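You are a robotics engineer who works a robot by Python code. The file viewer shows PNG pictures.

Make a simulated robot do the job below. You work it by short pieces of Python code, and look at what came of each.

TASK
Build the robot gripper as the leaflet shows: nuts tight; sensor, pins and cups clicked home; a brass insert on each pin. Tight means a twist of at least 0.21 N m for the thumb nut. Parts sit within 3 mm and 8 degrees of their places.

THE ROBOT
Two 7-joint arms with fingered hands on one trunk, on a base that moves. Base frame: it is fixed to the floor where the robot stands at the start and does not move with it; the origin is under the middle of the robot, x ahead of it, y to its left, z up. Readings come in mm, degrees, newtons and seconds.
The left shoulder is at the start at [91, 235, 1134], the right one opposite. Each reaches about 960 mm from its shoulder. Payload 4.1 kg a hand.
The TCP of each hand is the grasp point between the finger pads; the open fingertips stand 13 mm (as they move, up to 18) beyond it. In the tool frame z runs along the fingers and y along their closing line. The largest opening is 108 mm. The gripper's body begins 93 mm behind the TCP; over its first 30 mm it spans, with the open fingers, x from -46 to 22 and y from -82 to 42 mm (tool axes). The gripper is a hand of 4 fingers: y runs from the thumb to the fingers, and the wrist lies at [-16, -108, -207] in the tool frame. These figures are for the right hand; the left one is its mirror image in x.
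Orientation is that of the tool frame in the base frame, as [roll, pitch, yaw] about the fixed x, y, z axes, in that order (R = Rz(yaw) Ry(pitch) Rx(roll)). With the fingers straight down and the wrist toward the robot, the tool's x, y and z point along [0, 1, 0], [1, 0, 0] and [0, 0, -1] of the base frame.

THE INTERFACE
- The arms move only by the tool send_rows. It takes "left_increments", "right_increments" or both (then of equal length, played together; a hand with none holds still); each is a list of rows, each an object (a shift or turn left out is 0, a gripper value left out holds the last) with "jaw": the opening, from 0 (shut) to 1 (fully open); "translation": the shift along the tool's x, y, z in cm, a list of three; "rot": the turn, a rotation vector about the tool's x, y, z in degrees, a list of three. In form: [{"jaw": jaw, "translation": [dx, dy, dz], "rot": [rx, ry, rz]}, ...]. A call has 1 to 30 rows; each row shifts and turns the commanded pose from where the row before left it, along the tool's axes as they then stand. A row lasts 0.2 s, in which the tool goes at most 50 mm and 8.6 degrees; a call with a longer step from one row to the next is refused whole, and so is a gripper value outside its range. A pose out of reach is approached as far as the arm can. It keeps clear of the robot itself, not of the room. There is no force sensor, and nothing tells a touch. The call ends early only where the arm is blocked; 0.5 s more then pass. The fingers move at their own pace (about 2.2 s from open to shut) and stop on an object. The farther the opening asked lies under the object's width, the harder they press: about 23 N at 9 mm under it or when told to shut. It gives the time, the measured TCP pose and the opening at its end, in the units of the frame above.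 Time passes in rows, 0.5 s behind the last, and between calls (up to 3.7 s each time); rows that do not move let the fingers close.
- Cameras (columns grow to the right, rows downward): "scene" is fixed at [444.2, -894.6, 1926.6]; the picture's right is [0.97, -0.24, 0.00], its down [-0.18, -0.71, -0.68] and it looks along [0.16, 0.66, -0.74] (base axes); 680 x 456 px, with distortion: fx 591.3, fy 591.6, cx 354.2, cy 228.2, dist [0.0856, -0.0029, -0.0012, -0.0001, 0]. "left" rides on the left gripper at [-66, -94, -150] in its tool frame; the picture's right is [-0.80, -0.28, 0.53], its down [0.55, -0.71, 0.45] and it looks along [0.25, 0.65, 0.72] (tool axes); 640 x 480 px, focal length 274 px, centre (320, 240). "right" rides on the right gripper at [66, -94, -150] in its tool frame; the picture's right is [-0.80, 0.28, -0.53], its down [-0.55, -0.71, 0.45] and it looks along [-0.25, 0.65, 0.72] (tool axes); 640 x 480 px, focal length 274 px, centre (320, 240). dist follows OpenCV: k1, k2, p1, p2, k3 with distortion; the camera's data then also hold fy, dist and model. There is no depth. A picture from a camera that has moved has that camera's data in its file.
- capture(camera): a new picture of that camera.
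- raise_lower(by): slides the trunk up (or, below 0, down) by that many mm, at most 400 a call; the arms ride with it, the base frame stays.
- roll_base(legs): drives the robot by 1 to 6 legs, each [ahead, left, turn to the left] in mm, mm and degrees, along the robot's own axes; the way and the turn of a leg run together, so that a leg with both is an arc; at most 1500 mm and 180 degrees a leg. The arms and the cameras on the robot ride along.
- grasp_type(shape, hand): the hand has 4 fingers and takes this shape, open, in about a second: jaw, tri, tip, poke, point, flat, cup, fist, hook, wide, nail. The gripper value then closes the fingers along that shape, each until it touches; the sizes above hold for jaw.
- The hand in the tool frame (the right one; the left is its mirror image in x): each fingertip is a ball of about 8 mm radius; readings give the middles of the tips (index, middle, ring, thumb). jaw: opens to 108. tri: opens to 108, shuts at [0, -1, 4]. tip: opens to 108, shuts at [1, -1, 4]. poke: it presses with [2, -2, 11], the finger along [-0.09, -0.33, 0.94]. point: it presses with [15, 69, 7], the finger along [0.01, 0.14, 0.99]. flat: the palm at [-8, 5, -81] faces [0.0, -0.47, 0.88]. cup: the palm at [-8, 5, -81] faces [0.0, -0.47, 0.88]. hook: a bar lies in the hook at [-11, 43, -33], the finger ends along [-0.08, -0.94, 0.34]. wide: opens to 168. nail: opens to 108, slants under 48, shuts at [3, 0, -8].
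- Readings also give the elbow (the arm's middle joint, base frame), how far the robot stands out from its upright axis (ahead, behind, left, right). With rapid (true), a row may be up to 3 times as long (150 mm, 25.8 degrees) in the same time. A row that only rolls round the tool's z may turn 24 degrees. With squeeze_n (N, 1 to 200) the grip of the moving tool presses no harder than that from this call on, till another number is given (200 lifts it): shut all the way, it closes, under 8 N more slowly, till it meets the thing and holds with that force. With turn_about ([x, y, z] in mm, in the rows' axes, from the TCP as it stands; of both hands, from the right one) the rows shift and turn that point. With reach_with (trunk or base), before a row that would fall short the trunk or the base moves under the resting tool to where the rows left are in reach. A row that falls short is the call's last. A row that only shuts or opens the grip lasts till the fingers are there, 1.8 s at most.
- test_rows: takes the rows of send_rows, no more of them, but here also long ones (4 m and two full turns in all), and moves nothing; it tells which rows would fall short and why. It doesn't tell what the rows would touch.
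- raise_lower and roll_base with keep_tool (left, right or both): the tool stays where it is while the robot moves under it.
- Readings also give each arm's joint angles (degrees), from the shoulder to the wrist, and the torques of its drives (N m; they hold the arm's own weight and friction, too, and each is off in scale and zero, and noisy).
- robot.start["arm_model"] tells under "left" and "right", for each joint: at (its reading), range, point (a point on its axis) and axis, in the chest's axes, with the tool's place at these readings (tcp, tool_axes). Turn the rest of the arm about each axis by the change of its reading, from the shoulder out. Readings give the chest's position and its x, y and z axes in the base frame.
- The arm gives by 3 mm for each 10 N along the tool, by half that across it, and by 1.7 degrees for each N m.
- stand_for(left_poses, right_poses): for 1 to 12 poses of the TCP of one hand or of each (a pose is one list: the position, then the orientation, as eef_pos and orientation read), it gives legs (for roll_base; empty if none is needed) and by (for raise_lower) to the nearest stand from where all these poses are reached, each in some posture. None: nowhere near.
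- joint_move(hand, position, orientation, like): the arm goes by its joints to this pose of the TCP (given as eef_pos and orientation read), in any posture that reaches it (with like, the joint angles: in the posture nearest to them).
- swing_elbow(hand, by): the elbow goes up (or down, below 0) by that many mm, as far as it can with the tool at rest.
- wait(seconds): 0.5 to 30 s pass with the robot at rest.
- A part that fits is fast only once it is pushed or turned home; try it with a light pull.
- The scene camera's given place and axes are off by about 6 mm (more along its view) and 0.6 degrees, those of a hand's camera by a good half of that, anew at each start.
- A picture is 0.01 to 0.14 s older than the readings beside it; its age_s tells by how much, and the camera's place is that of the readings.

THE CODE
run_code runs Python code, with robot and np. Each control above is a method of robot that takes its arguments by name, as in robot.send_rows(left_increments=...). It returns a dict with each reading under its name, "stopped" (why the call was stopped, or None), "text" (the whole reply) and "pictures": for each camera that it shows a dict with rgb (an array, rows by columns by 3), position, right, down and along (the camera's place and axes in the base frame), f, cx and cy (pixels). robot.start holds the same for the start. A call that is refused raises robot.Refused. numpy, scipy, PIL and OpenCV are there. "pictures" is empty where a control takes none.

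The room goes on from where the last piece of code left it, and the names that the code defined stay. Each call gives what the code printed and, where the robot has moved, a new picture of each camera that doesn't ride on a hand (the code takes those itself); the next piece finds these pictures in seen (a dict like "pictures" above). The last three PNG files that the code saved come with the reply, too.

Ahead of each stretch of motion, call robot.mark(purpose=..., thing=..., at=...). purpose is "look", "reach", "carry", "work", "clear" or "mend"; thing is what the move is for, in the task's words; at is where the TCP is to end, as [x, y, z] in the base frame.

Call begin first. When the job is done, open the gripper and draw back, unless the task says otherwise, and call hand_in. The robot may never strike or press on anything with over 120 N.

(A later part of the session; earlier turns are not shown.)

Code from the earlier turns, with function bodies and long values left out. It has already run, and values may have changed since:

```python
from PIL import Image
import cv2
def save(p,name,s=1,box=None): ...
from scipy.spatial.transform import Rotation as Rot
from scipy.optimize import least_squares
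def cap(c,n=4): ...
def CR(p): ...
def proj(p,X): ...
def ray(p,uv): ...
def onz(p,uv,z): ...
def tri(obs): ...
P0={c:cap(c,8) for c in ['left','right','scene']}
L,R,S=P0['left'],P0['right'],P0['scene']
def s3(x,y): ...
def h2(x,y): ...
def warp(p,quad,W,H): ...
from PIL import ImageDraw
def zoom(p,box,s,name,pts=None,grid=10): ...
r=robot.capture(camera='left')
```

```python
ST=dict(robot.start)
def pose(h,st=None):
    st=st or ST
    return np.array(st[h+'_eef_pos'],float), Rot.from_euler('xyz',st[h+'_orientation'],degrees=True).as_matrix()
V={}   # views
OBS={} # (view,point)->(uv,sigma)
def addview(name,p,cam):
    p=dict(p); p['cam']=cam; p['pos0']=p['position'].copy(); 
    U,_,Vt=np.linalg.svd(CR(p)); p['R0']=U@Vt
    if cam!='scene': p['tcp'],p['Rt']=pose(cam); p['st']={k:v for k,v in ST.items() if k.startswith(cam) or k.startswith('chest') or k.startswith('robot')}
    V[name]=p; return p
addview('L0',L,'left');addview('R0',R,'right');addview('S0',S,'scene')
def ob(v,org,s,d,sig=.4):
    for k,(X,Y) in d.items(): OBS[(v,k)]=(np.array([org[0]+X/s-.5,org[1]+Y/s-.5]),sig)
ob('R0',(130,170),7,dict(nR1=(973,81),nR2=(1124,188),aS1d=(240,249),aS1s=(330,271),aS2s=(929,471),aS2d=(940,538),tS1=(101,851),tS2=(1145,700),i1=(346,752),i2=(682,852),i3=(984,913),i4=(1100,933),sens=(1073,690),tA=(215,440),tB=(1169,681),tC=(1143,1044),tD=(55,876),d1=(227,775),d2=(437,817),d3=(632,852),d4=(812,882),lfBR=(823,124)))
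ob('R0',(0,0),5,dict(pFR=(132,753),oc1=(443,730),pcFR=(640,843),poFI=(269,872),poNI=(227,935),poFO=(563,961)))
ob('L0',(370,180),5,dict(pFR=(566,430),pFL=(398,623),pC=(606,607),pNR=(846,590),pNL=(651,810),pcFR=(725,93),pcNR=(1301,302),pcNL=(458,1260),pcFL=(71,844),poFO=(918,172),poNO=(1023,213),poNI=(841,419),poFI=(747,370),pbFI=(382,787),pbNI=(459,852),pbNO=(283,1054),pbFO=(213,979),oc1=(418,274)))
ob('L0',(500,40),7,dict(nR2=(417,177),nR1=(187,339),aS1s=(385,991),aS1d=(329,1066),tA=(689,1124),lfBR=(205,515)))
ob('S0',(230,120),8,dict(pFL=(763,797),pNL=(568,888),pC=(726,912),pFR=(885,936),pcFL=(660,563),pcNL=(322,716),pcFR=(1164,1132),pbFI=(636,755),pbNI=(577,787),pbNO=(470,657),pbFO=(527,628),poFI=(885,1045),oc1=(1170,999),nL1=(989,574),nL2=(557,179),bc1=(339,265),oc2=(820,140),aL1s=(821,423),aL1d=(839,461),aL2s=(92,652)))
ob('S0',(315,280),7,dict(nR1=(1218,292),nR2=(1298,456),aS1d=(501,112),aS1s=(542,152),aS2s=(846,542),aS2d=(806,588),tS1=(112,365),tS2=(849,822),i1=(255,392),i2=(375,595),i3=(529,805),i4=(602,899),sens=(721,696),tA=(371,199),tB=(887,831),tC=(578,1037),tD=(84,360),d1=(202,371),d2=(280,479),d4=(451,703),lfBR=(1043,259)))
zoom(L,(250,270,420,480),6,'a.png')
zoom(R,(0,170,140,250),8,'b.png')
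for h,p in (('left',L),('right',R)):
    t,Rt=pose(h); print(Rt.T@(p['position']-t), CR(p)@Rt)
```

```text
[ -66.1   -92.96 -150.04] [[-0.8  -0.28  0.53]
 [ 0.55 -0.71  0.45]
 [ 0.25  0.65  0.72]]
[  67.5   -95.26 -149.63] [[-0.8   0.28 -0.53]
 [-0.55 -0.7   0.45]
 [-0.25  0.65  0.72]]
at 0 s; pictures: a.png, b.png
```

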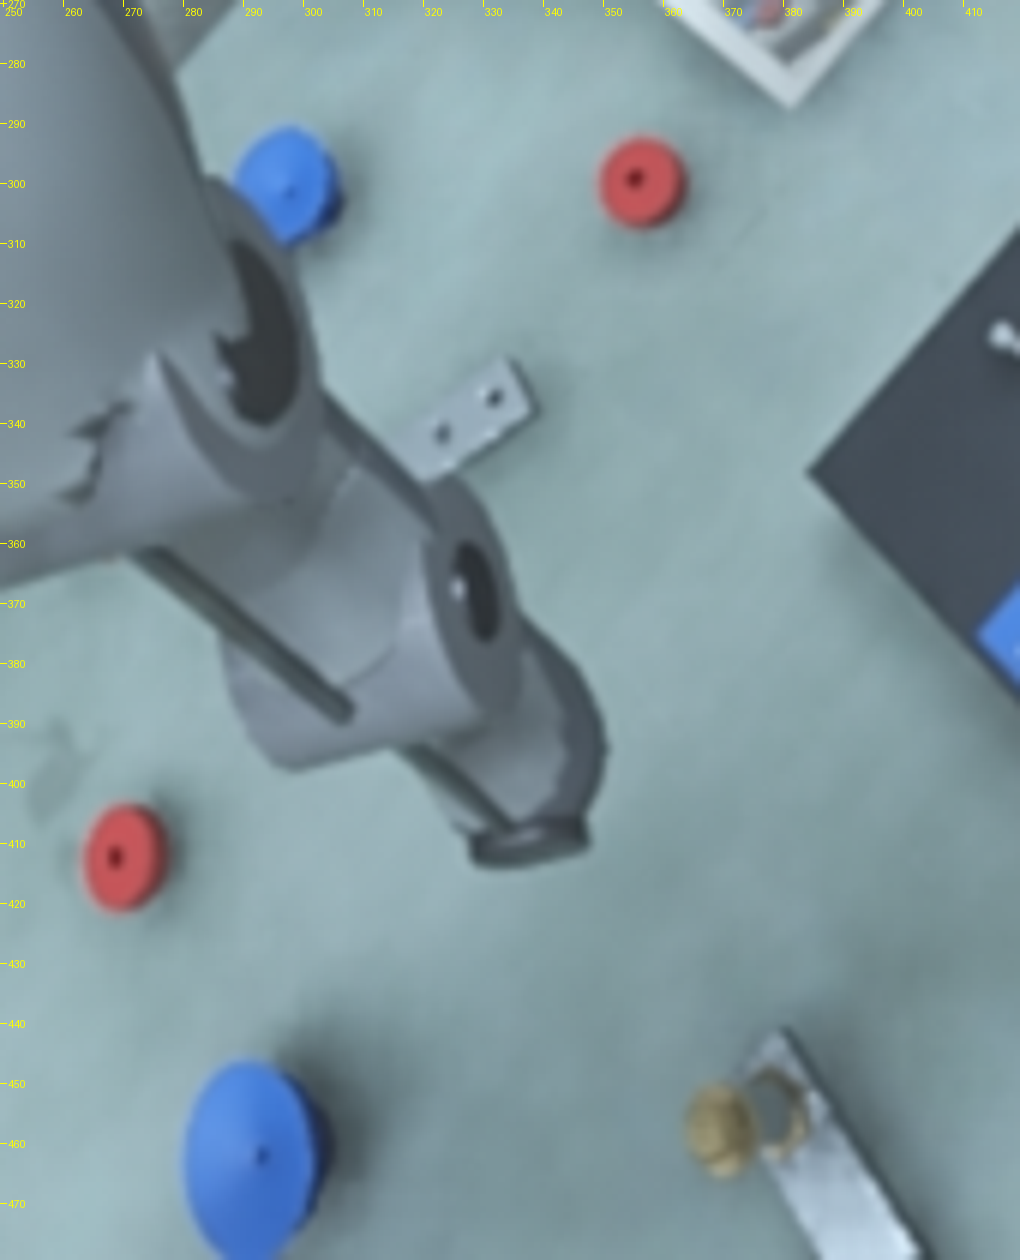

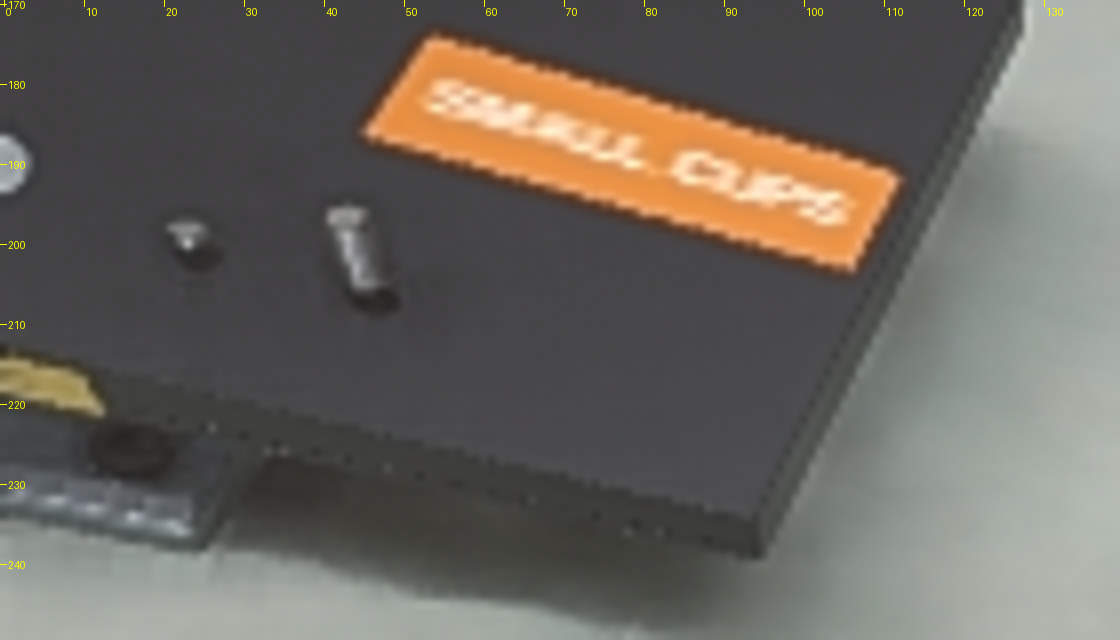

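```python
ob('L0',(250,270),6,dict(nL1=(635,179),nL2=(115,857),bc1=(262,1155),aL1s=(443,434),aL1d=(494,398)))
ob('R0',(0,170),8,dict(poNO=(853,273),pcNR=(752,516)))
def zgroup(k):
    if k[0]=='p' and k[:2]!='pi': return 'plate'
    if k in('tA','tB','tC','tD'): return 'tray'
    if k[0]=='n': return 'nut'
    if k[0]=='a' and len(k)==4: return 'arm'
    if k[0]=='i': return 'ins'
    if k[:2]=='oc': return 'oc'
    if k[:2]=='bc': return 'bc'
    if k[0]=='d': return 'dot'
    if k[:2]=='tS': return 'tS'
    if k[:3]=='pin': return 'pin'
    return k
PT={}; HE={c:np.zeros(6) for c in('left','right','scene')}; VE={}
def camfix(p,he,ve=None):
    # returns corrected picture dict
    q=dict(p)
    if p['cam']=='scene':
        q['position']=p['pos0']+he[:3]; Rc=Rot.from_rotvec(np.radians(he[3:])).as_matrix()@p['R0']
    else:
        q['position']=p['pos0']+p['Rt']@he[:3]; Rc=Rot.from_rotvec(np.radians(he[3:])).as_matrix()@p['R0']
        if ve is not None:
            D=Rot.from_rotvec(np.radians(ve[3:])).as_matrix()
            q['position']=p['tcp']+ve[:3]+D@(q['position']-p['tcp']); Rc=Rc@D.T
    q['right'],q['down'],q['along']=Rc
    return q
def C(v): 
    p=V[v]; return camfix(p,HE[p['cam']],VE.get(v))
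def BA(sv=(.4,.08),show=True):
    names=sorted({k for v,k in OBS}); groups=sorted({zgroup(k) for k in names})
    gv={g:{v for v,k in OBS if zgroup(k)==g} for g in groups}
    names=[k for k in names if len(gv[zgroup(k)])>1]; groups=sorted({zgroup(k) for k in names})
    hv=[v for v in V if V[v]['cam']!='scene' and any(vv==v for vv,k in OBS)]
    for k in names:
        if k not in PT:
            o=[(C(v),uv) for (v,kk),(uv,s) in OBS.items() if kk==k]
            PT[k]=tri(o)[0] if len(o)>1 else onz(o[0][0],o[0][1],815)
    x0=np.concatenate([HE['left'],HE['right'],HE['scene']]+[VE.get(v,np.zeros(6)) for v in hv]+[PT[k][:2] for k in names]+[[np.mean([PT[k][2] for k in names if zgroup(k)==g]) for g in groups]])
    n1=18+6*len(hv); n2=n1+2*len(names); gi=np.array([groups.index(zgroup(k)) for k in names])
    byv={}
    for (v,k),(uv,s) in OBS.items():
        if k in names: byv.setdefault(v,[]).append((names.index(k),uv,s))
    byv={v:(np.array([a[0] for a in l]),np.array([a[1] for a in l]),np.array([a[2] for a in l])) for v,l in byv.items()}
    def un(x):
        he=dict(left=x[:6],right=x[6:12],scene=x[12:18]); ve={v:x[18+6*i:24+6*i] for i,v in enumerate(hv)}
        X=np.c_[x[n1:n2].reshape(-1,2),x[n2:][gi]]; return he,ve,X
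    def f(x):
        he,ve,X=un(x); r=[]
        for v,(ii,uv,s) in byv.items():
            q=camfix(V[v],he[V[v]['cam']],ve.get(v)); e=((proj(q,X[ii])-uv)/s[:,None]).ravel(); r.append(np.sign(e)*np.sqrt(8*(np.sqrt(1+e*e/4)-1)+1e-12))
        r+=[he['left']/[2.5,2.5,2.5,.4,.4,.4],he['right']/[2.5,2.5,2.5,.4,.4,.4],he['scene']/[6,6,6,.6,.6,.6]]
        r+=[ve[v]/np.repeat(sv,3) for v in hv]
        return np.concatenate(r)
    s=least_squares(f,x0,method='lm'); he,ve,X=un(s.x)
    HE.update(he);VE.update(ve)
    for k,x in zip(names,X): PT[k]=x
    cov=np.linalg.inv(s.jac.T@s.jac); sd=np.sqrt(np.diag(cov))
    if show:
        for i,c in enumerate(('left','right','scene')): print(c,HE[c],'sd',sd[6*i:6*i+6])
        for v in hv: print(v,VE[v],end=' ')
        print()
        for v,(ii,uv,sg) in byv.items():
            e=proj(C(v),X[ii])-uv; print(v,'rms %.2f'%np.sqrt((e**2).mean()),[(names[i],np.round(a,1).tolist()) for i,a in zip(ii,e) if np.abs(a).max()>1],end='; ')
        print(); print({g:(round(s.x[n2+i],1),round(sd[n2+i],1)) for i,g in enumerate(groups)})
BA()
for k in sorted(PT): print(k,PT[k],end='; ')
```

```text
left [ 0.86 -0.76  6.54  0.19  0.01 -0.15] sd [2.27 2.01 2.02 0.23 0.25 0.21]
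right [-1.54  0.87 -6.42  0.19 -0.08 -0.21] sd [2.06 1.93 1.91 0.25 0.22 0.2 ]
scene [-0.6   3.9   0.71 -0.27  0.06  0.48] sd [4.18 4.94 4.88 0.17 0.19 0.23]
L0 [-0.02  0.02 -0.17  0.01 -0.01 -0.  ] R0 [ 0.02 -0.04  0.16  0.01  0.02 -0.01] 
R0 rms 0.17 []; L0 rms 0.12 []; S0 rms 0.18 []; 
{'arm': (np.float64(811.1), np.float64(3.6)), 'bc': (np.float64(824.8), np.float64(6.4)), 'dot': (np.float64(816.7), np.float64(3.7)), 'ins': (np.float64(828.3), np.float64(3.5)), 'lfBR': (np.float64(806.3), np.float64(3.9)), 'nut': (np.float64(816.9), np.float64(3.9)), 'oc': (np.float64(823.0), np.float64(3.7)), 'plate': (np.float64(870.9), np.float64(3.2)), 'sens': (np.float64(849.8), np.float64(3.7)), 'tS': (np.float64(815.8), np.float64(3.7)), 'tray': (np.float64(815.3), np.float64(3.6))}
aL1d [686.41 311.96 811.15]; aL1s [684.5  332.64 811.15]; aL2s [423.33 277.26 811.15]; aS1d [ 715.79 -112.9   811.15]; aS1s [ 724.34 -132.16  811.15]; aS2d [ 756.44 -305.03  811.15]; aS2s [ 774.   -292.51  811.15]; bc1 [531.82 439.85 824.83]; d1 [ 595.23 -192.06  816.68]; d2 [ 609.75 -234.66  816.68]; d3 [ 625.1  -277.1   816.68]; d4 [ 641.3  -319.6   816.68]; i1 [ 608.17 -210.34  828.27]; i2 [ 626.46 -286.51  828.27]; i3 [ 652.25 -361.42  828.27]; i4 [ 664.21 -393.12  828.27]; lfBR [ 870.87 -206.88  806.33]; nL1 [722.67 239.29 816.94]; nL2 [617.01 480.18 816.94]; nR1 [ 916.44 -237.73  816.94]; nR2 [ 916.71 -299.34  816.94]; oc1 [730.28  33.33 823.  ]; oc2 [714.68 472.   823.  ]; pC [596.86  58.81 870.89]; pFL [617.56 103.34 870.89]; pFR [641.39  38.29 870.89]; pNL [552.38  79.68 870.89]; pNR [575.86  14.34 870.89]; pbFI [583.03 130.17 870.89]; pbFO [560.26 193.32 870.89]; pbNI [562.1  122.33 870.89]; pbNO [539.05 185.5  870.89]; pcFL [606.51 213.34 870.89]; pcFR [703.05 -53.81 870.89]; pcNL [489.8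  170.91 870.89]; pcNR [586.75 -95.4  870.89]; poFI [631.93  -4.86 870.89]; poFO [654.7  -67.81 870.89]; poNI [610.75 -12.58 870.89]; poNO [633.18 -75.55 870.89]; sens [ 711.03 -352.3   849.77]; tA [ 663.96 -141.34  815.28]; tB [ 753.26 -386.29  815.28]; tC [ 649.05 -422.54  815.28]; tD [ 560.19 -178.03  815.28]; tS1 [ 568.6  -182.03  815.82]; tS2 [ 743.03 -381.58  815.82];
at 0 s; pictures: none, as the robot has not moved
```

```python
from scipy.spatial.transform import Slerp
def RY(yaw,tilt=0): 
    return Rot.from_euler('xyz',[180,0,yaw],degrees=True).as_matrix()@Rot.from_euler('x',tilt,degrees=True).as_matrix()
CMD={h:list(pose(h)) for h in('left','right')}; JAW={'left':1.,'right':1.}
LOG=[]
def upd(r):
    for k,v in r.items():
        if k!='pictures': ST[k]=v
    LOG.append({k:v for k,v in r.items() if k!='pictures'})
    if r.get('stopped'): print('STOPPED',r['stopped'],'\n',r['text'][:600])
    return r
def rep(h):
    t,Rt=pose(h); print(h,'t',ST['t'],'pos',t,'ori',ST[h+'_orientation'],'w',ST[h+'_width'],'err',t-CMD[h][0],np.degrees(Rot.from_matrix(Rt@CMD[h][1].T).as_rotvec()))
def plan(h,wps,v=42,a=14,w=7.5,blend=25,start=None):
    # wps: list of (pos,R or None,jaw or None); rounded corners; returns list of (pos,R,jaw)
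    p0,R0_,j0=start or (CMD[h][0],CMD[h][1],JAW[h])
    Ps=[np.array(p0,float)];Rs=[R0_];Js=[j0]
    for wp in wps:
        wp=tuple(wp)+(None,None)
        Ps.append(np.array(wp[0],float));Rs.append(Rs[-1] if wp[1] is None else wp[1]);Js.append(Js[-1] if wp[2] is None else wp[2])
    Ps=np.array(Ps);RR=Rot.from_matrix(np.array(Rs))
    seg=np.array([max(np.linalg.norm(Ps[i+1]-Ps[i]),np.degrees((RR[i].inv()*RR[i+1]).magnitude())*v/w,1e-3) for i in range(len(Ps)-1)])
    s=np.r_[0,np.cumsum(seg)];T=s[-1]
    def lin(x): return np.array([np.interp(x,s,Ps[:,k]) for k in range(3)])
    def pos(x):
        for i in range(1,len(Ps)-1):
            b=min(blend,seg[i-1]*.5,seg[i]*.5)
            if abs(x-s[i])<b:
                t=(x-s[i]+b)/(2*b); return (1-t)**2*lin(s[i]-b)+2*t*(1-t)*Ps[i]+t*t*lin(s[i]+b)
        return lin(x)
    n=1
    while True:
        k=np.arange(n); st=np.minimum(v,a*np.minimum(k+1,(n-k-.35)*.8))
        if st.sum()>=T: break
        n+=1
    xs=np.minimum(np.cumsum(st)*T/st.sum(),T); sl=Slerp(s,RR)
    return [(pos(x),sl(x).as_matrix(),float(np.interp(x,s,Js))) for x in xs]
def torows(h,tr,start=None):
    p,Rm,j=start or (CMD[h][0],CMD[h][1],JAW[h]); rows=[]
    for q,Rq,jq in tr:
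        row=dict(translation=(Rm.T@(q-p)/10).round(4).tolist(),rot=np.degrees(Rot.from_matrix(Rm.T@Rq).as_rotvec()).round(4).tolist())
        if abs(jq-j)>1e-6: row['jaw']=round(float(np.clip(jq,0,1)),4)
        rows.append(row); p,Rm,j=q,Rq,jq
    return rows
def run(trs,quiet=False,**kw):
    n=max(len(t) for t in trs.values())
    trs={h:list(t)+[t[-1]]*(n-len(t)) for h,t in trs.items()}
    for i in range(0,n,30):
        r=upd(robot.send_rows(**{h+'_increments':torows(h,t[i:i+30]) for h,t in trs.items()},**kw))
        for h,t in trs.items():
            e=t[i:i+30][-1]; CMD[h]=[e[0].copy(),e[1].copy()]; JAW[h]=e[2]
        if r.get('stopped'): break
    if not quiet:
        for h in trs: rep(h)
    return r
def go(h,wps,kw={},**k): return run({h:plan(h,wps,**k)},**kw)
def test(h,wps,start=None):
    p0=(CMD[h][0],CMD[h][1],JAW[h])
    tr=[(np.array(w[0],float),w[1],JAW[h]) for w in wps]
    r=robot.test_rows(**{h+'_increments':torows(h,tr)}); return r['text']
print(test('right',[([711,-352,920],RY(110)),([711,-352,840],RY(110)),([711,-352,940],RY(110)),([597,59,940],RY(110)),([597,59,890],RY(110))]))
robot.mark(purpose='reach',thing='sensor',at=[711,-352,842])
r=upd(robot.grasp_type(shape='tri',hand='right')); print(r['text'])
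p=cap('right',1); save(p,'a.png',2)
```

```text
right hand would fall short: row 1, 2, 3 (row 1: joint 7 at its end (1 is at the shoulder); short by 36.0 mm and 3.0 degrees; another posture of the arm reaches the last pose; with reach_with the robot looks for a place from which the rows are in reach)
right fingertips at the last pose, as now bent (base frame): [[650.0, 89.0, 887.0], [657.0, 72.0, 887.0], [663.0, 55.0, 891.0], [541.0, 32.0, 889.0]]
t: 0.9
left_eef_pos: [582.6, 166.5, 1129.5]
left_orientation: [-179.9, -0.1, 90.0]
left_width: 107.5
left_shape: jaw
left_fingertips: [[-9.0, 60.8, 3.9], [9.8, 62.0, 3.9], [27.3, 61.7, 0.7], [7.5, -61.3, 1.0]]
left_joint angles: [74.9, 53.9, -33.9, 127.5, 70.0, -112.8, 75.1]
left_joint torques: [20.4, 7.61, 7.41, -2.04, -1.4, 0.19, 0.17]
left_elbow: [402.6, 457.7, 1139.1]
right_eef_pos: [524.4, -314.6, 1131.2]
right_orientation: [-179.9, 0.0, 90.0]
right_width: 105.3
right_shape: tri
right_fingertips: [[10.0, 61.1, 3.7], [-9.8, 61.7, 3.8], [-27.7, -7.0, -58.6], [-7.1, -60.9, 1.7]]
right_joint angles: [64.5, 83.2, -23.3, 112.3, -96.5, 95.1, -137.2]
right_joint torques: [15.47, 7.67, 8.4, -3.35, 0.27, -0.62, 0.16]
right_elbow: [253.9, -577.4, 1187.0]
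trunk travel left (down, up): [-625.0, 315.0]
robot x, y, heading: [3.8, 3.3, -0.1]
stands out: [664.0, 289.0, 536.0, 657.0]
chest position: [4.4, -1.4, 1117.9]
chest axes: [[1.0, 0.0, -0.0038], [0.0, 1.0, 0.0007], [0.0038, -0.0007, 1.0]]
at 1 s; pictures: scene, a.png
```

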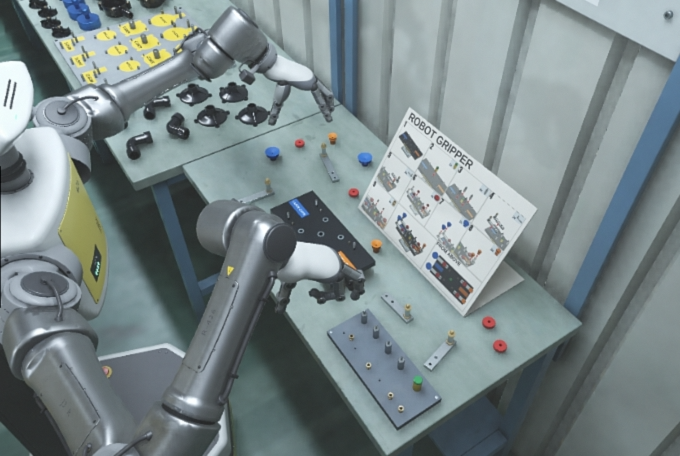

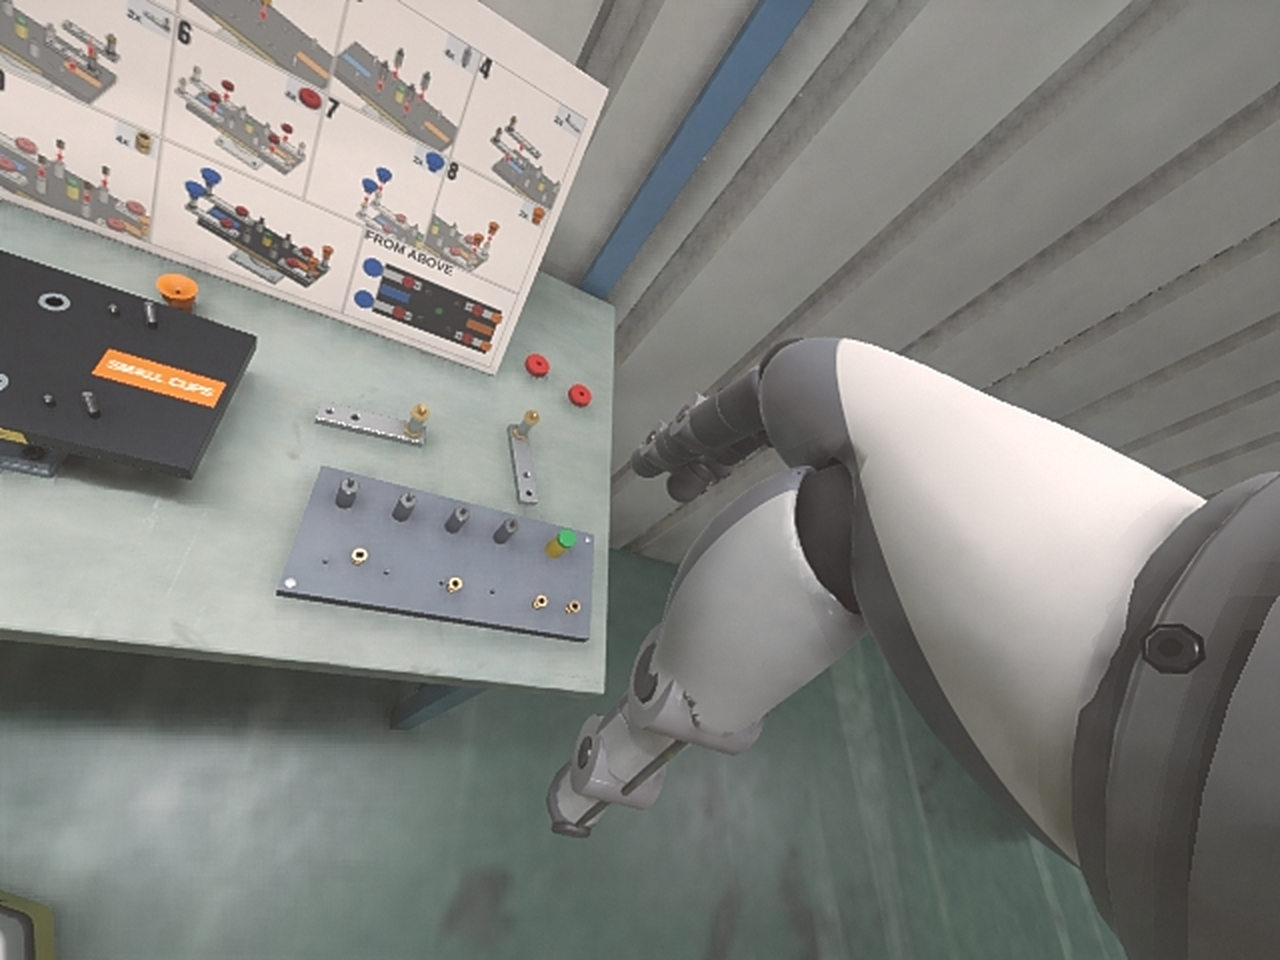

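```python
AM=robot.start['arm_model']
def rodr(a,th):
    K=np.array([[0,-a[2],a[1]],[a[2],0,-a[0]],[-a[1],a[0],0]]); return np.eye(3)+np.sin(th)*K+(1-np.cos(th))*K@K
for h in AM:
    m=AM[h]; m['A']=np.array(m['axis'])/np.linalg.norm(m['axis'],axis=1)[:,None]; m['P']=np.array(m['point']); m['lim']=np.array(m['range'])
    U,_,Vt=np.linalg.svd(np.array(m['tool_axes']).T); m['Rt']=U@Vt
def FK(h,q,chest=None):
    m=AM[h]; Rm=np.array(ST['chest axes']).T.copy(); t=np.array(ST['chest position'] if chest is None else chest,float); ax=[];pt=[]
    for i in range(7):
        ax.append(Rm@m['A'][i]); pt.append(Rm@m['P'][i]+t)
        D=rodr(m['A'][i],np.radians(q[i]-m['at'][i])); t=t+Rm@(m['P'][i]-D@m['P'][i]); Rm=Rm@D
    return Rm@np.array(m['tcp'])+t,Rm@m['Rt'],np.array(ax),np.array(pt)
def IK(h,p,Rg,q0,chest=None,it=60,center=0.0,mg=1):
    lim=AM[h]['lim']; q=np.array(q0,float)
    for _ in range(it):
        t,Rm,ax,pt=FK(h,q,chest); e=np.r_[(p-t)/300,Rot.from_matrix(Rg@Rm.T).as_rotvec()]
        J=np.r_[np.cross(ax,t-pt).T/300,ax.T]
        if np.abs(e).max()<3e-4 and (center==0 or _>8): break
        free=np.ones(7,bool)
        for k in range(3):
            Jf=J*free; Ji=Jf.T@np.linalg.inv(Jf@Jf.T+1e-4*np.eye(6)); dq=Ji@e
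            if center and _<8:
                x=(q-lim.mean(1))/((lim[:,1]-lim[:,0])/2); dq+=(np.eye(7)-Ji@Jf)@(-center*x**7*free)
            dq=np.degrees(dq); dq*=min(1,15/np.abs(dq).max()+1e-9)
            hit=((q+dq<lim[:,0]+mg)|(q+dq>lim[:,1]-mg))&free
            if not hit.any(): break
            free&=~hit
        q=np.clip(q+dq,lim[:,0]+mg,lim[:,1]-mg)
    t,Rm,ax,pt=FK(h,q,chest)
    return q,np.linalg.norm(p-t)+3*np.degrees(Rot.from_matrix(Rg@Rm.T).magnitude()),pt
def margin(h,q): lim=AM[h]['lim']; return np.minimum(q-lim[:,0],lim[:,1]-q).min()
rng=np.random.default_rng(0)
def families(h,p,Rg,chest=None,n=25):
    out={}
    for i in range(n):
        q0=np.r_[rng.uniform(20,90),rng.uniform(20,90),rng.uniform(-60,30),rng.uniform(40,120),rng.uniform(-160,160),rng.uniform(-100,100),rng.uniform(-160,160)]
        q,e,pt=IK(h,np.array(p,float),Rg,q0,chest)
        if e>1: continue
        for k in range(3): q,e,pt=IK(h,np.array(p,float),Rg,q,chest,center=.5)
        if e>1: continue
        key=(np.sign(q[4]),np.sign(q[5]),np.sign(q[6]))
        if key not in out or margin(h,q)>margin(h,out[key][0]): out[key]=(q,pt[3])
    return out
print(FK('right',ST['right_joint angles'])[:2],FK('left',ST['left_joint angles'])[0])
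for p in ([711,-352,845],[597,59,900]):
  for yaw in (50,80,110,140,170):
    print(p,yaw)
    for k,(q,el) in families('right',p,RY(yaw),n=14).items(): print('    ',q.round(),el.round(),round(margin('right',q)))
```

```text
(array([ 519.98, -313.99, 1133.99]), array([[-0.,  1.,  0.],
       [ 1.,  0.,  0.],
       [ 0.,  0., -1.]])) [ 578.35  166.19 1132.14]
[711, -352, 845] 50
     [ 76.  65. -91. 104.  49. -74. 107.] [ 364. -506. 1144.] 40
     [  88.   63.  -98.   83. -116.   65.  -90.] [ 382. -478. 1198.] 48
[711, -352, 845] 80
     [ 41.   4.  19.  93.  -7. -96.  -1.] [ 355. -239.  850.] 19
     [ 44.  58. -43. 103.  41. -74.  59.] [ 312. -522.  999.] 41
     [ 92. -16. 118. 104. 137.  66. 105.] [ 427.  -56. 1079.] 7
     [  71.   69.  -75.   85. -115.   53. -128.] [ 337. -530. 1142.] 44
     [ 40.   6.  16.  94.  -4. -96.   2.] [ 351. -255.  847.] 19
[711, -352, 845] 110
     [ 39.  56. -31.  99.  58. -67.  17.] [ 301. -521.  978.] 45
     [  36.   33.   11.   80. -139.   87.  159.] [ 324. -427.  890.] 13
     [ 90.  -7. 105.  80. -47. -82. -80.] [ 455. -115. 1095.] 16
[711, -352, 845] 140
     [ 73.  69. -92.  67. -42.  42. 120.] [ 342. -526. 1139.] 52
     [ 92.   2. 123.  86. 122.  95.  55.] [ 469. -163. 1114.] 20
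     [ 55.  66. -52.  88.  96. -55. -23.] [ 323. -536. 1073.] 56
[711, -352, 845] 170
     [ 56.  55. -40.  69. 104. -81. -61.] [ 366. -489. 1044.] 34
     [ 73.  60. -92.  49. -33.  68.  86.] [ 381. -487. 1116.] 47
[597, 59, 900] 50
     [ 113.   18. -106.   81.  -94.   81.  -56.] [ 446. -164. 1275.] 34
     [ 109.   21. -103.  105.   80.  -87.  146.] [ 456. -190. 1256.] 26
[597, 59, 900] 80
     [ 96.  29. -94. 114.  57. -85. 120.] [ 470. -269. 1195.] 30
     [ 105.   27.  -95.   93. -111.   75.  -77.] [ 461. -238. 1249.] 40
     [  42.  -19.  -27.   97.  -25. -114.   40.] [307. -71. 858.] 1
[597, 59, 900] 110
     [  96.   36.  -87.   97. -116.   62. -108.] [ 462. -307. 1209.] 47
     [ 77.  34. -75. 116.  45. -81.  81.] [ 460. -332. 1085.] 28
[597, 59, 900] 140
     [ 59.  27. -51. 113.  50. -82.  33.] [ 427. -326.  969.] 31
     [  47.    3.  -10.   97. -149.  102.  169.] [ 375. -209.  874.] 3
     [  99.   40.  -96.   93.  -94.   37. -151.] [ 453. -331. 1227.] 21
     [ 138.   12. -145.  110.  144.   15.   15.] [ 359.  -99. 1390.] 2
     [ 134.   16. -141.   94. -131.   -6.  -74.] [ 378. -129. 1382.] 6
[597, 59, 900] 170
     [ 103.   39. -113.   87.  -36.   27.  133.] [ 452. -321. 1242.] 34
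     [ 129.   18. -140.   86. -143.  -27.  -90.] [ 401. -152. 1360.] 7
     [ 69.  34. -58. 106.  78. -65.   0.] [ 445. -353. 1042.] 38
at 1 s; pictures: none, as the robot has not moved
```

```python
def ps(p,yaw): return list(p)+[180,0,yaw]
rp=[ps([711,-352,842],110),ps([597,59,890],110),ps([917,-299,815],90),ps([916,-238,815],90),ps([790,-281,815],215),ps([730,33,825],110),ps([660,-7,885],50),ps([660,-7,885],200),ps([594,-31,885],50),ps([594,-31,885],200)]
lp=[ps([617,480,815],90),ps([715,472,830],90),ps([723,239,815],80),ps([450,280,815],0),ps([682,360,815],95),ps([600,149,885],-20),ps([600,149,885],120),ps([535,125,885],-20),ps([535,125,885],120)]
print(robot.stand_for(left_poses=lp,right_poses=rp)['text'])
qR=np.array([45,56,-35,99,55,-70,30.])
for p in rp:
    q,e,pt=IK('right',np.array(p[:3],float),RY(p[5]),qR,center=.5,it=120); print(p,q.round(),round(e,1),pt[3].round())
qL=np.array(ST['left_joint angles'])
for p in lp:
    q,e,pt=IK('left',np.array(p[:3],float),RY(p[5]),qL,center=.5,it=120); print(p,q.round(),round(e,1),pt[3].round())
for uv in [(184,166),(330,362),(385,450),(581,322),(341,104)]: print(uv,onz(C('S0'),uv,805))
```

```text
legs: [[150.0, -75.0, 0.0], [0.0, 0.0, 15.0]]
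by: 0.0
[711, -352, 842, 180, 0, 110] [ 41.  59. -36.  99.  59. -63.  20.] 0.0 [ 300. -530.  997.]
[597, 59, 890, 180, 0, 110] [ 66.  27. -64. 115.  38. -90.  71.] 0.0 [ 444. -317. 1004.]
[917, -299, 815, 180, 0, 90] [ 80.  20. -82.  11.  94. -43.   7.] 9.6 [ 470. -245. 1070.]
[916, -238, 815, 180, 0, 90] [ 75.  19. -51.  23.  54. -49.  20.] 0.0 [ 466. -249. 1052.]
[790, -281, 815, 180, 0, 215] [  73.   31.  -41.   32.   92. -109. -109.] 77.8 [ 459. -329. 1073.]
[730, 33, 825, 180, 0, 110] [ 61.  21. -57.  86.  35. -74.  50.] 0.0 [ 434. -288.  967.]
[660, -7, 885, 180, 0, 50] [  81.   26.  -78.  100.   54. -107.  126.] 0.0 [ 471. -279. 1097.]
[660, -7, 885, 180, 0, 200] [ 70.  30. -49.  79. 101. -83. -52.] 0.0 [ 454. -325. 1045.]
[594, -31, 885, 180, 0, 50] [  84.   33.  -83.  116.   60. -109.  138.] 0.0 [ 467. -314. 1123.]
[594, -31, 885, 180, 0, 200] [ 64.  38. -48.  98. 101. -80. -43.] 0.0 [ 429. -386. 1029.]
[617, 480, 815, 180, 0, 90] [ 22.  76. -31. 110.  52. -55.  41.] 0.0 [ 182.  598. 1035.]
[715, 472, 830, 180, 0, 90] [ 39.  66. -38.  92.  56. -58.  32.] 0.0 [ 271.  557. 1021.]
[723, 239, 815, 180, 0, 80] [ 49.  52. -52. 101.  43. -66.  48.] 0.0 [350. 482. 992.]
[450, 280, 815, 180, 0, 0] [ 21.  71. -24. 129.  99. -69. -42.] 0.1 [ 188.  589. 1009.]
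[682, 360, 815, 180, 0, 95] [ 39.  63. -46. 107.  41. -67.  57.] 0.0 [ 281.  544. 1003.]
[600, 149, 885, 180, 0, -20] [ 56.  47. -38.  99. 104. -89. -52.] 0.0 [ 387.  450. 1015.]
[600, 149, 885, 180, 0, 120] [ 77.  52. -83. 127.  50. -98. 122.] 0.0 [ 416.  440. 1127.]
[535, 125, 885, 180, 0, -20] [ 52.  49. -38. 114. 103. -84. -42.] 0.0 [ 367.  470. 1005.]
[535, 125, 885, 180, 0, 120] [  84.   51.  -91.  137.   54. -101.  135.] 0.0 [ 426.  421. 1159.]
(184, 166) [283.58 461.28 805.  ]
(330, 362) [ 553.07 -248.83  805.  ]
(385, 450) [ 615.83 -456.26  805.  ]
(581, 322) [1120.   -279.04  805.  ]
(341, 104) [782.51 649.98 805.  ]
at 1 s; pictures: scene
```

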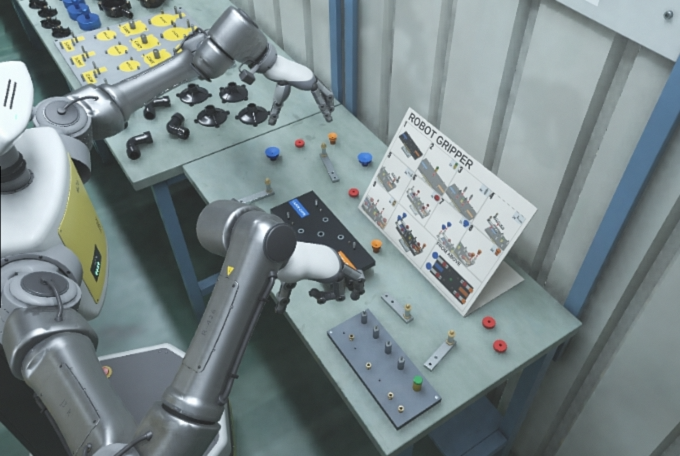

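```python
U=np.array([.340,-.940,0]);W=np.array([.940,.340,0]);Z=np.array([0,0,1.]);PC=np.array([596.7,58.8,871])
def evalstand(ah,le,hd,dz,verbose=False):
    B=PC-ah*W+le*U; B[2]=0; Rb=Rot.from_euler('z',hd,degrees=True).as_matrix(); ch=np.array([0,0,1118+dz]); out=[]
    for h,lst,q0 in(('right',rp,qR),('left',lp,qL)):
        for p in lst:
            pp=Rb.T@(np.array(p[:3],float)-B); q=q0
            for k in range(2): q,e,pt=IK(h,pp,RY(p[5]-hd),q,ch,center=.5,it=40)
            out.append(round(margin(h,q)) if e<1 else -round(e))
    return B[:2].round(),out
for ah in(580,530,490):
  for le in(0,60):
    for dz in(0,80):
        print(ah,le,dz,*evalstand(ah,le,20,dz))
for uv in [(228,380),(200,345),(232,440),(170,343)]: print(uv,[onz(C('S0'),uv,z).round() for z in (200,300,400)])
```

```text
580 0 0 [  52. -138.] [17, 21, 46, 43, 23, 31, 18, 41, 7, 26, 58, 59, 56, 33, 54, 25, 22, 29, 9]
580 0 80 [  52. -138.] [23, 21, 53, 50, 26, 36, 17, 44, 6, 29, 64, 54, 59, 38, 61, 28, 27, 32, 14]
580 60 0 [  72. -195.] [13, 24, 42, 39, 27, 30, 17, 43, 6, 27, 60, 53, 56, 31, 56, 23, 19, 27, 6]
580 60 80 [  72. -195.] [19, 20, 48, 46, 30, 35, 16, 46, 4, 31, 68, 44, 62, 35, 63, 26, 24, 30, 11]
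530 0 0 [  99. -121.] [10, 12, 44, 40, 27, 27, 10, 30, -28, 16, 46, 58, 44, 23, 43, 28, 12, 30, 1]
530 0 80 [  99. -121.] [16, 17, 50, 46, 30, 31, 9, 33, 1, 19, 51, 65, 51, 28, 49, 31, 18, 33, 6]
530 60 0 [ 119. -178.] [5, 19, 39, 36, 30, 26, 9, 32, -37, 18, 52, 58, 44, 27, 44, 26, 9, 29, -17]
530 60 80 [ 119. -178.] [12, 17, 45, 42, 33, 29, 7, 35, -36, 21, 57, 66, 50, 32, 51, 29, 15, 32, 4]
490 0 0 [ 136. -108.] [5, 6, 40, 38, 29, 24, 3, 22, -54, 8, 37, 53, 36, 16, 34, 30, 6, 22, -42]
490 0 80 [ 136. -108.] [11, 11, 47, 44, 32, 28, 2, 25, -53, 12, 43, 59, 42, 21, 40, 33, 11, 24, 1]
490 60 0 [ 157. -164.] [-6, 13, 37, 34, 32, 23, 2, 24, -64, 10, 43, 58, 35, 20, 36, 28, 2, 21, -55]
490 60 80 [ 157. -164.] [7, 16, 43, 39, 36, 25, 1, 27, -62, 14, 49, 64, 41, 25, 42, 31, 8, 23, -14]
(228, 380) [array([283., 112., 200.]), array([292.,  54., 300.]), array([302.,  -4., 400.])]
(200, 345) [array([205., 263., 200.]), array([219., 197., 300.]), array([233., 130., 400.])]
(232, 440) [array([277., -85., 200.]), array([ 287., -132.,  300.]), array([ 297., -178.,  400.])]
(170, 343) [array([110., 295., 200.]), array([129., 227., 300.]), array([148., 158., 400.])]
at 1 s; pictures: none, as the robot has not moved
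```

```python
print(evalstand(600,0,20,0))
robot.mark(purpose='reach',thing='sensor',at=[711,-352,842])
r=upd(robot.roll_base(legs=[[4,-152,20]])); print(r['text'])
CMD={h:list(pose(h)) for h in('left','right')}
def shot(name,cam,n=4): return addview(name,cap(cam,n),cam)
shot('L1','left');shot('R1','right');shot('S1','scene')
def overlay(v,name,box=(0,0,640,480),s=2,keys=None):
    q=C(v); X=np.array([PT[k] for k in (keys or PT)]); X=X[(X-q['position'])@q['along']>20]
    return zoom(q,box,s,name,proj(q,X),grid=20 if s<4 else 10)
overlay('L1','a.png');overlay('R1','b.png');
```

```text
(array([  33., -145.]), [21, 24, 47, 45, 22, 33, 21, 42, 10, 30, 59, 52, 57, 33, 56, 24, 25, 28, 13])
t: 2.8
left_eef_pos: [520.9, 206.8, 1129.8]
left_orientation: [-180.0, -0.1, 110.1]
left_width: 107.5
left_shape: jaw
left_fingertips: [[-9.0, 60.8, 3.9], [9.8, 62.0, 3.9], [27.3, 61.7, 0.7], [7.5, -61.3, 1.0]]
left_joint angles: [74.8, 53.8, -33.9, 127.5, 69.9, -112.7, 75.1]
left_joint torques: [20.94, 8.3, 8.0, -1.85, -1.46, 0.12, 0.06]
left_elbow: [252.8, 415.1, 1140.4]
right_eef_pos: [630.9, -263.3, 1131.0]
right_orientation: [-179.9, -0.1, 110.2]
right_width: 105.3
right_shape: tri
right_fingertips: [[10.0, 61.1, 3.7], [-9.8, 61.7, 3.8], [-27.7, -8.0, -59.7], [-7.1, -60.9, 1.7]]
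right_joint angles: [64.5, 83.2, -23.3, 112.3, -96.5, 95.1, -137.2]
right_joint torques: [15.06, 9.19, 8.2, -2.96, 0.41, -0.69, 0.22]
right_elbow: [467.0, -605.2, 1188.8]
trunk travel left (down, up): [-625.0, 315.0]
robot x, y, heading: [30.2, -149.2, 19.9]
stands out: [665.0, 289.0, 535.0, 658.0]
chest position: [36.2, -148.1, 1118.3]
chest axes: [[0.9389, 0.3441, -0.0039], [-0.3441, 0.9389, 0.0014], [0.0041, 0.0001, 1.0]]
at 3 s; pictures: scene, a.png, b.png
```

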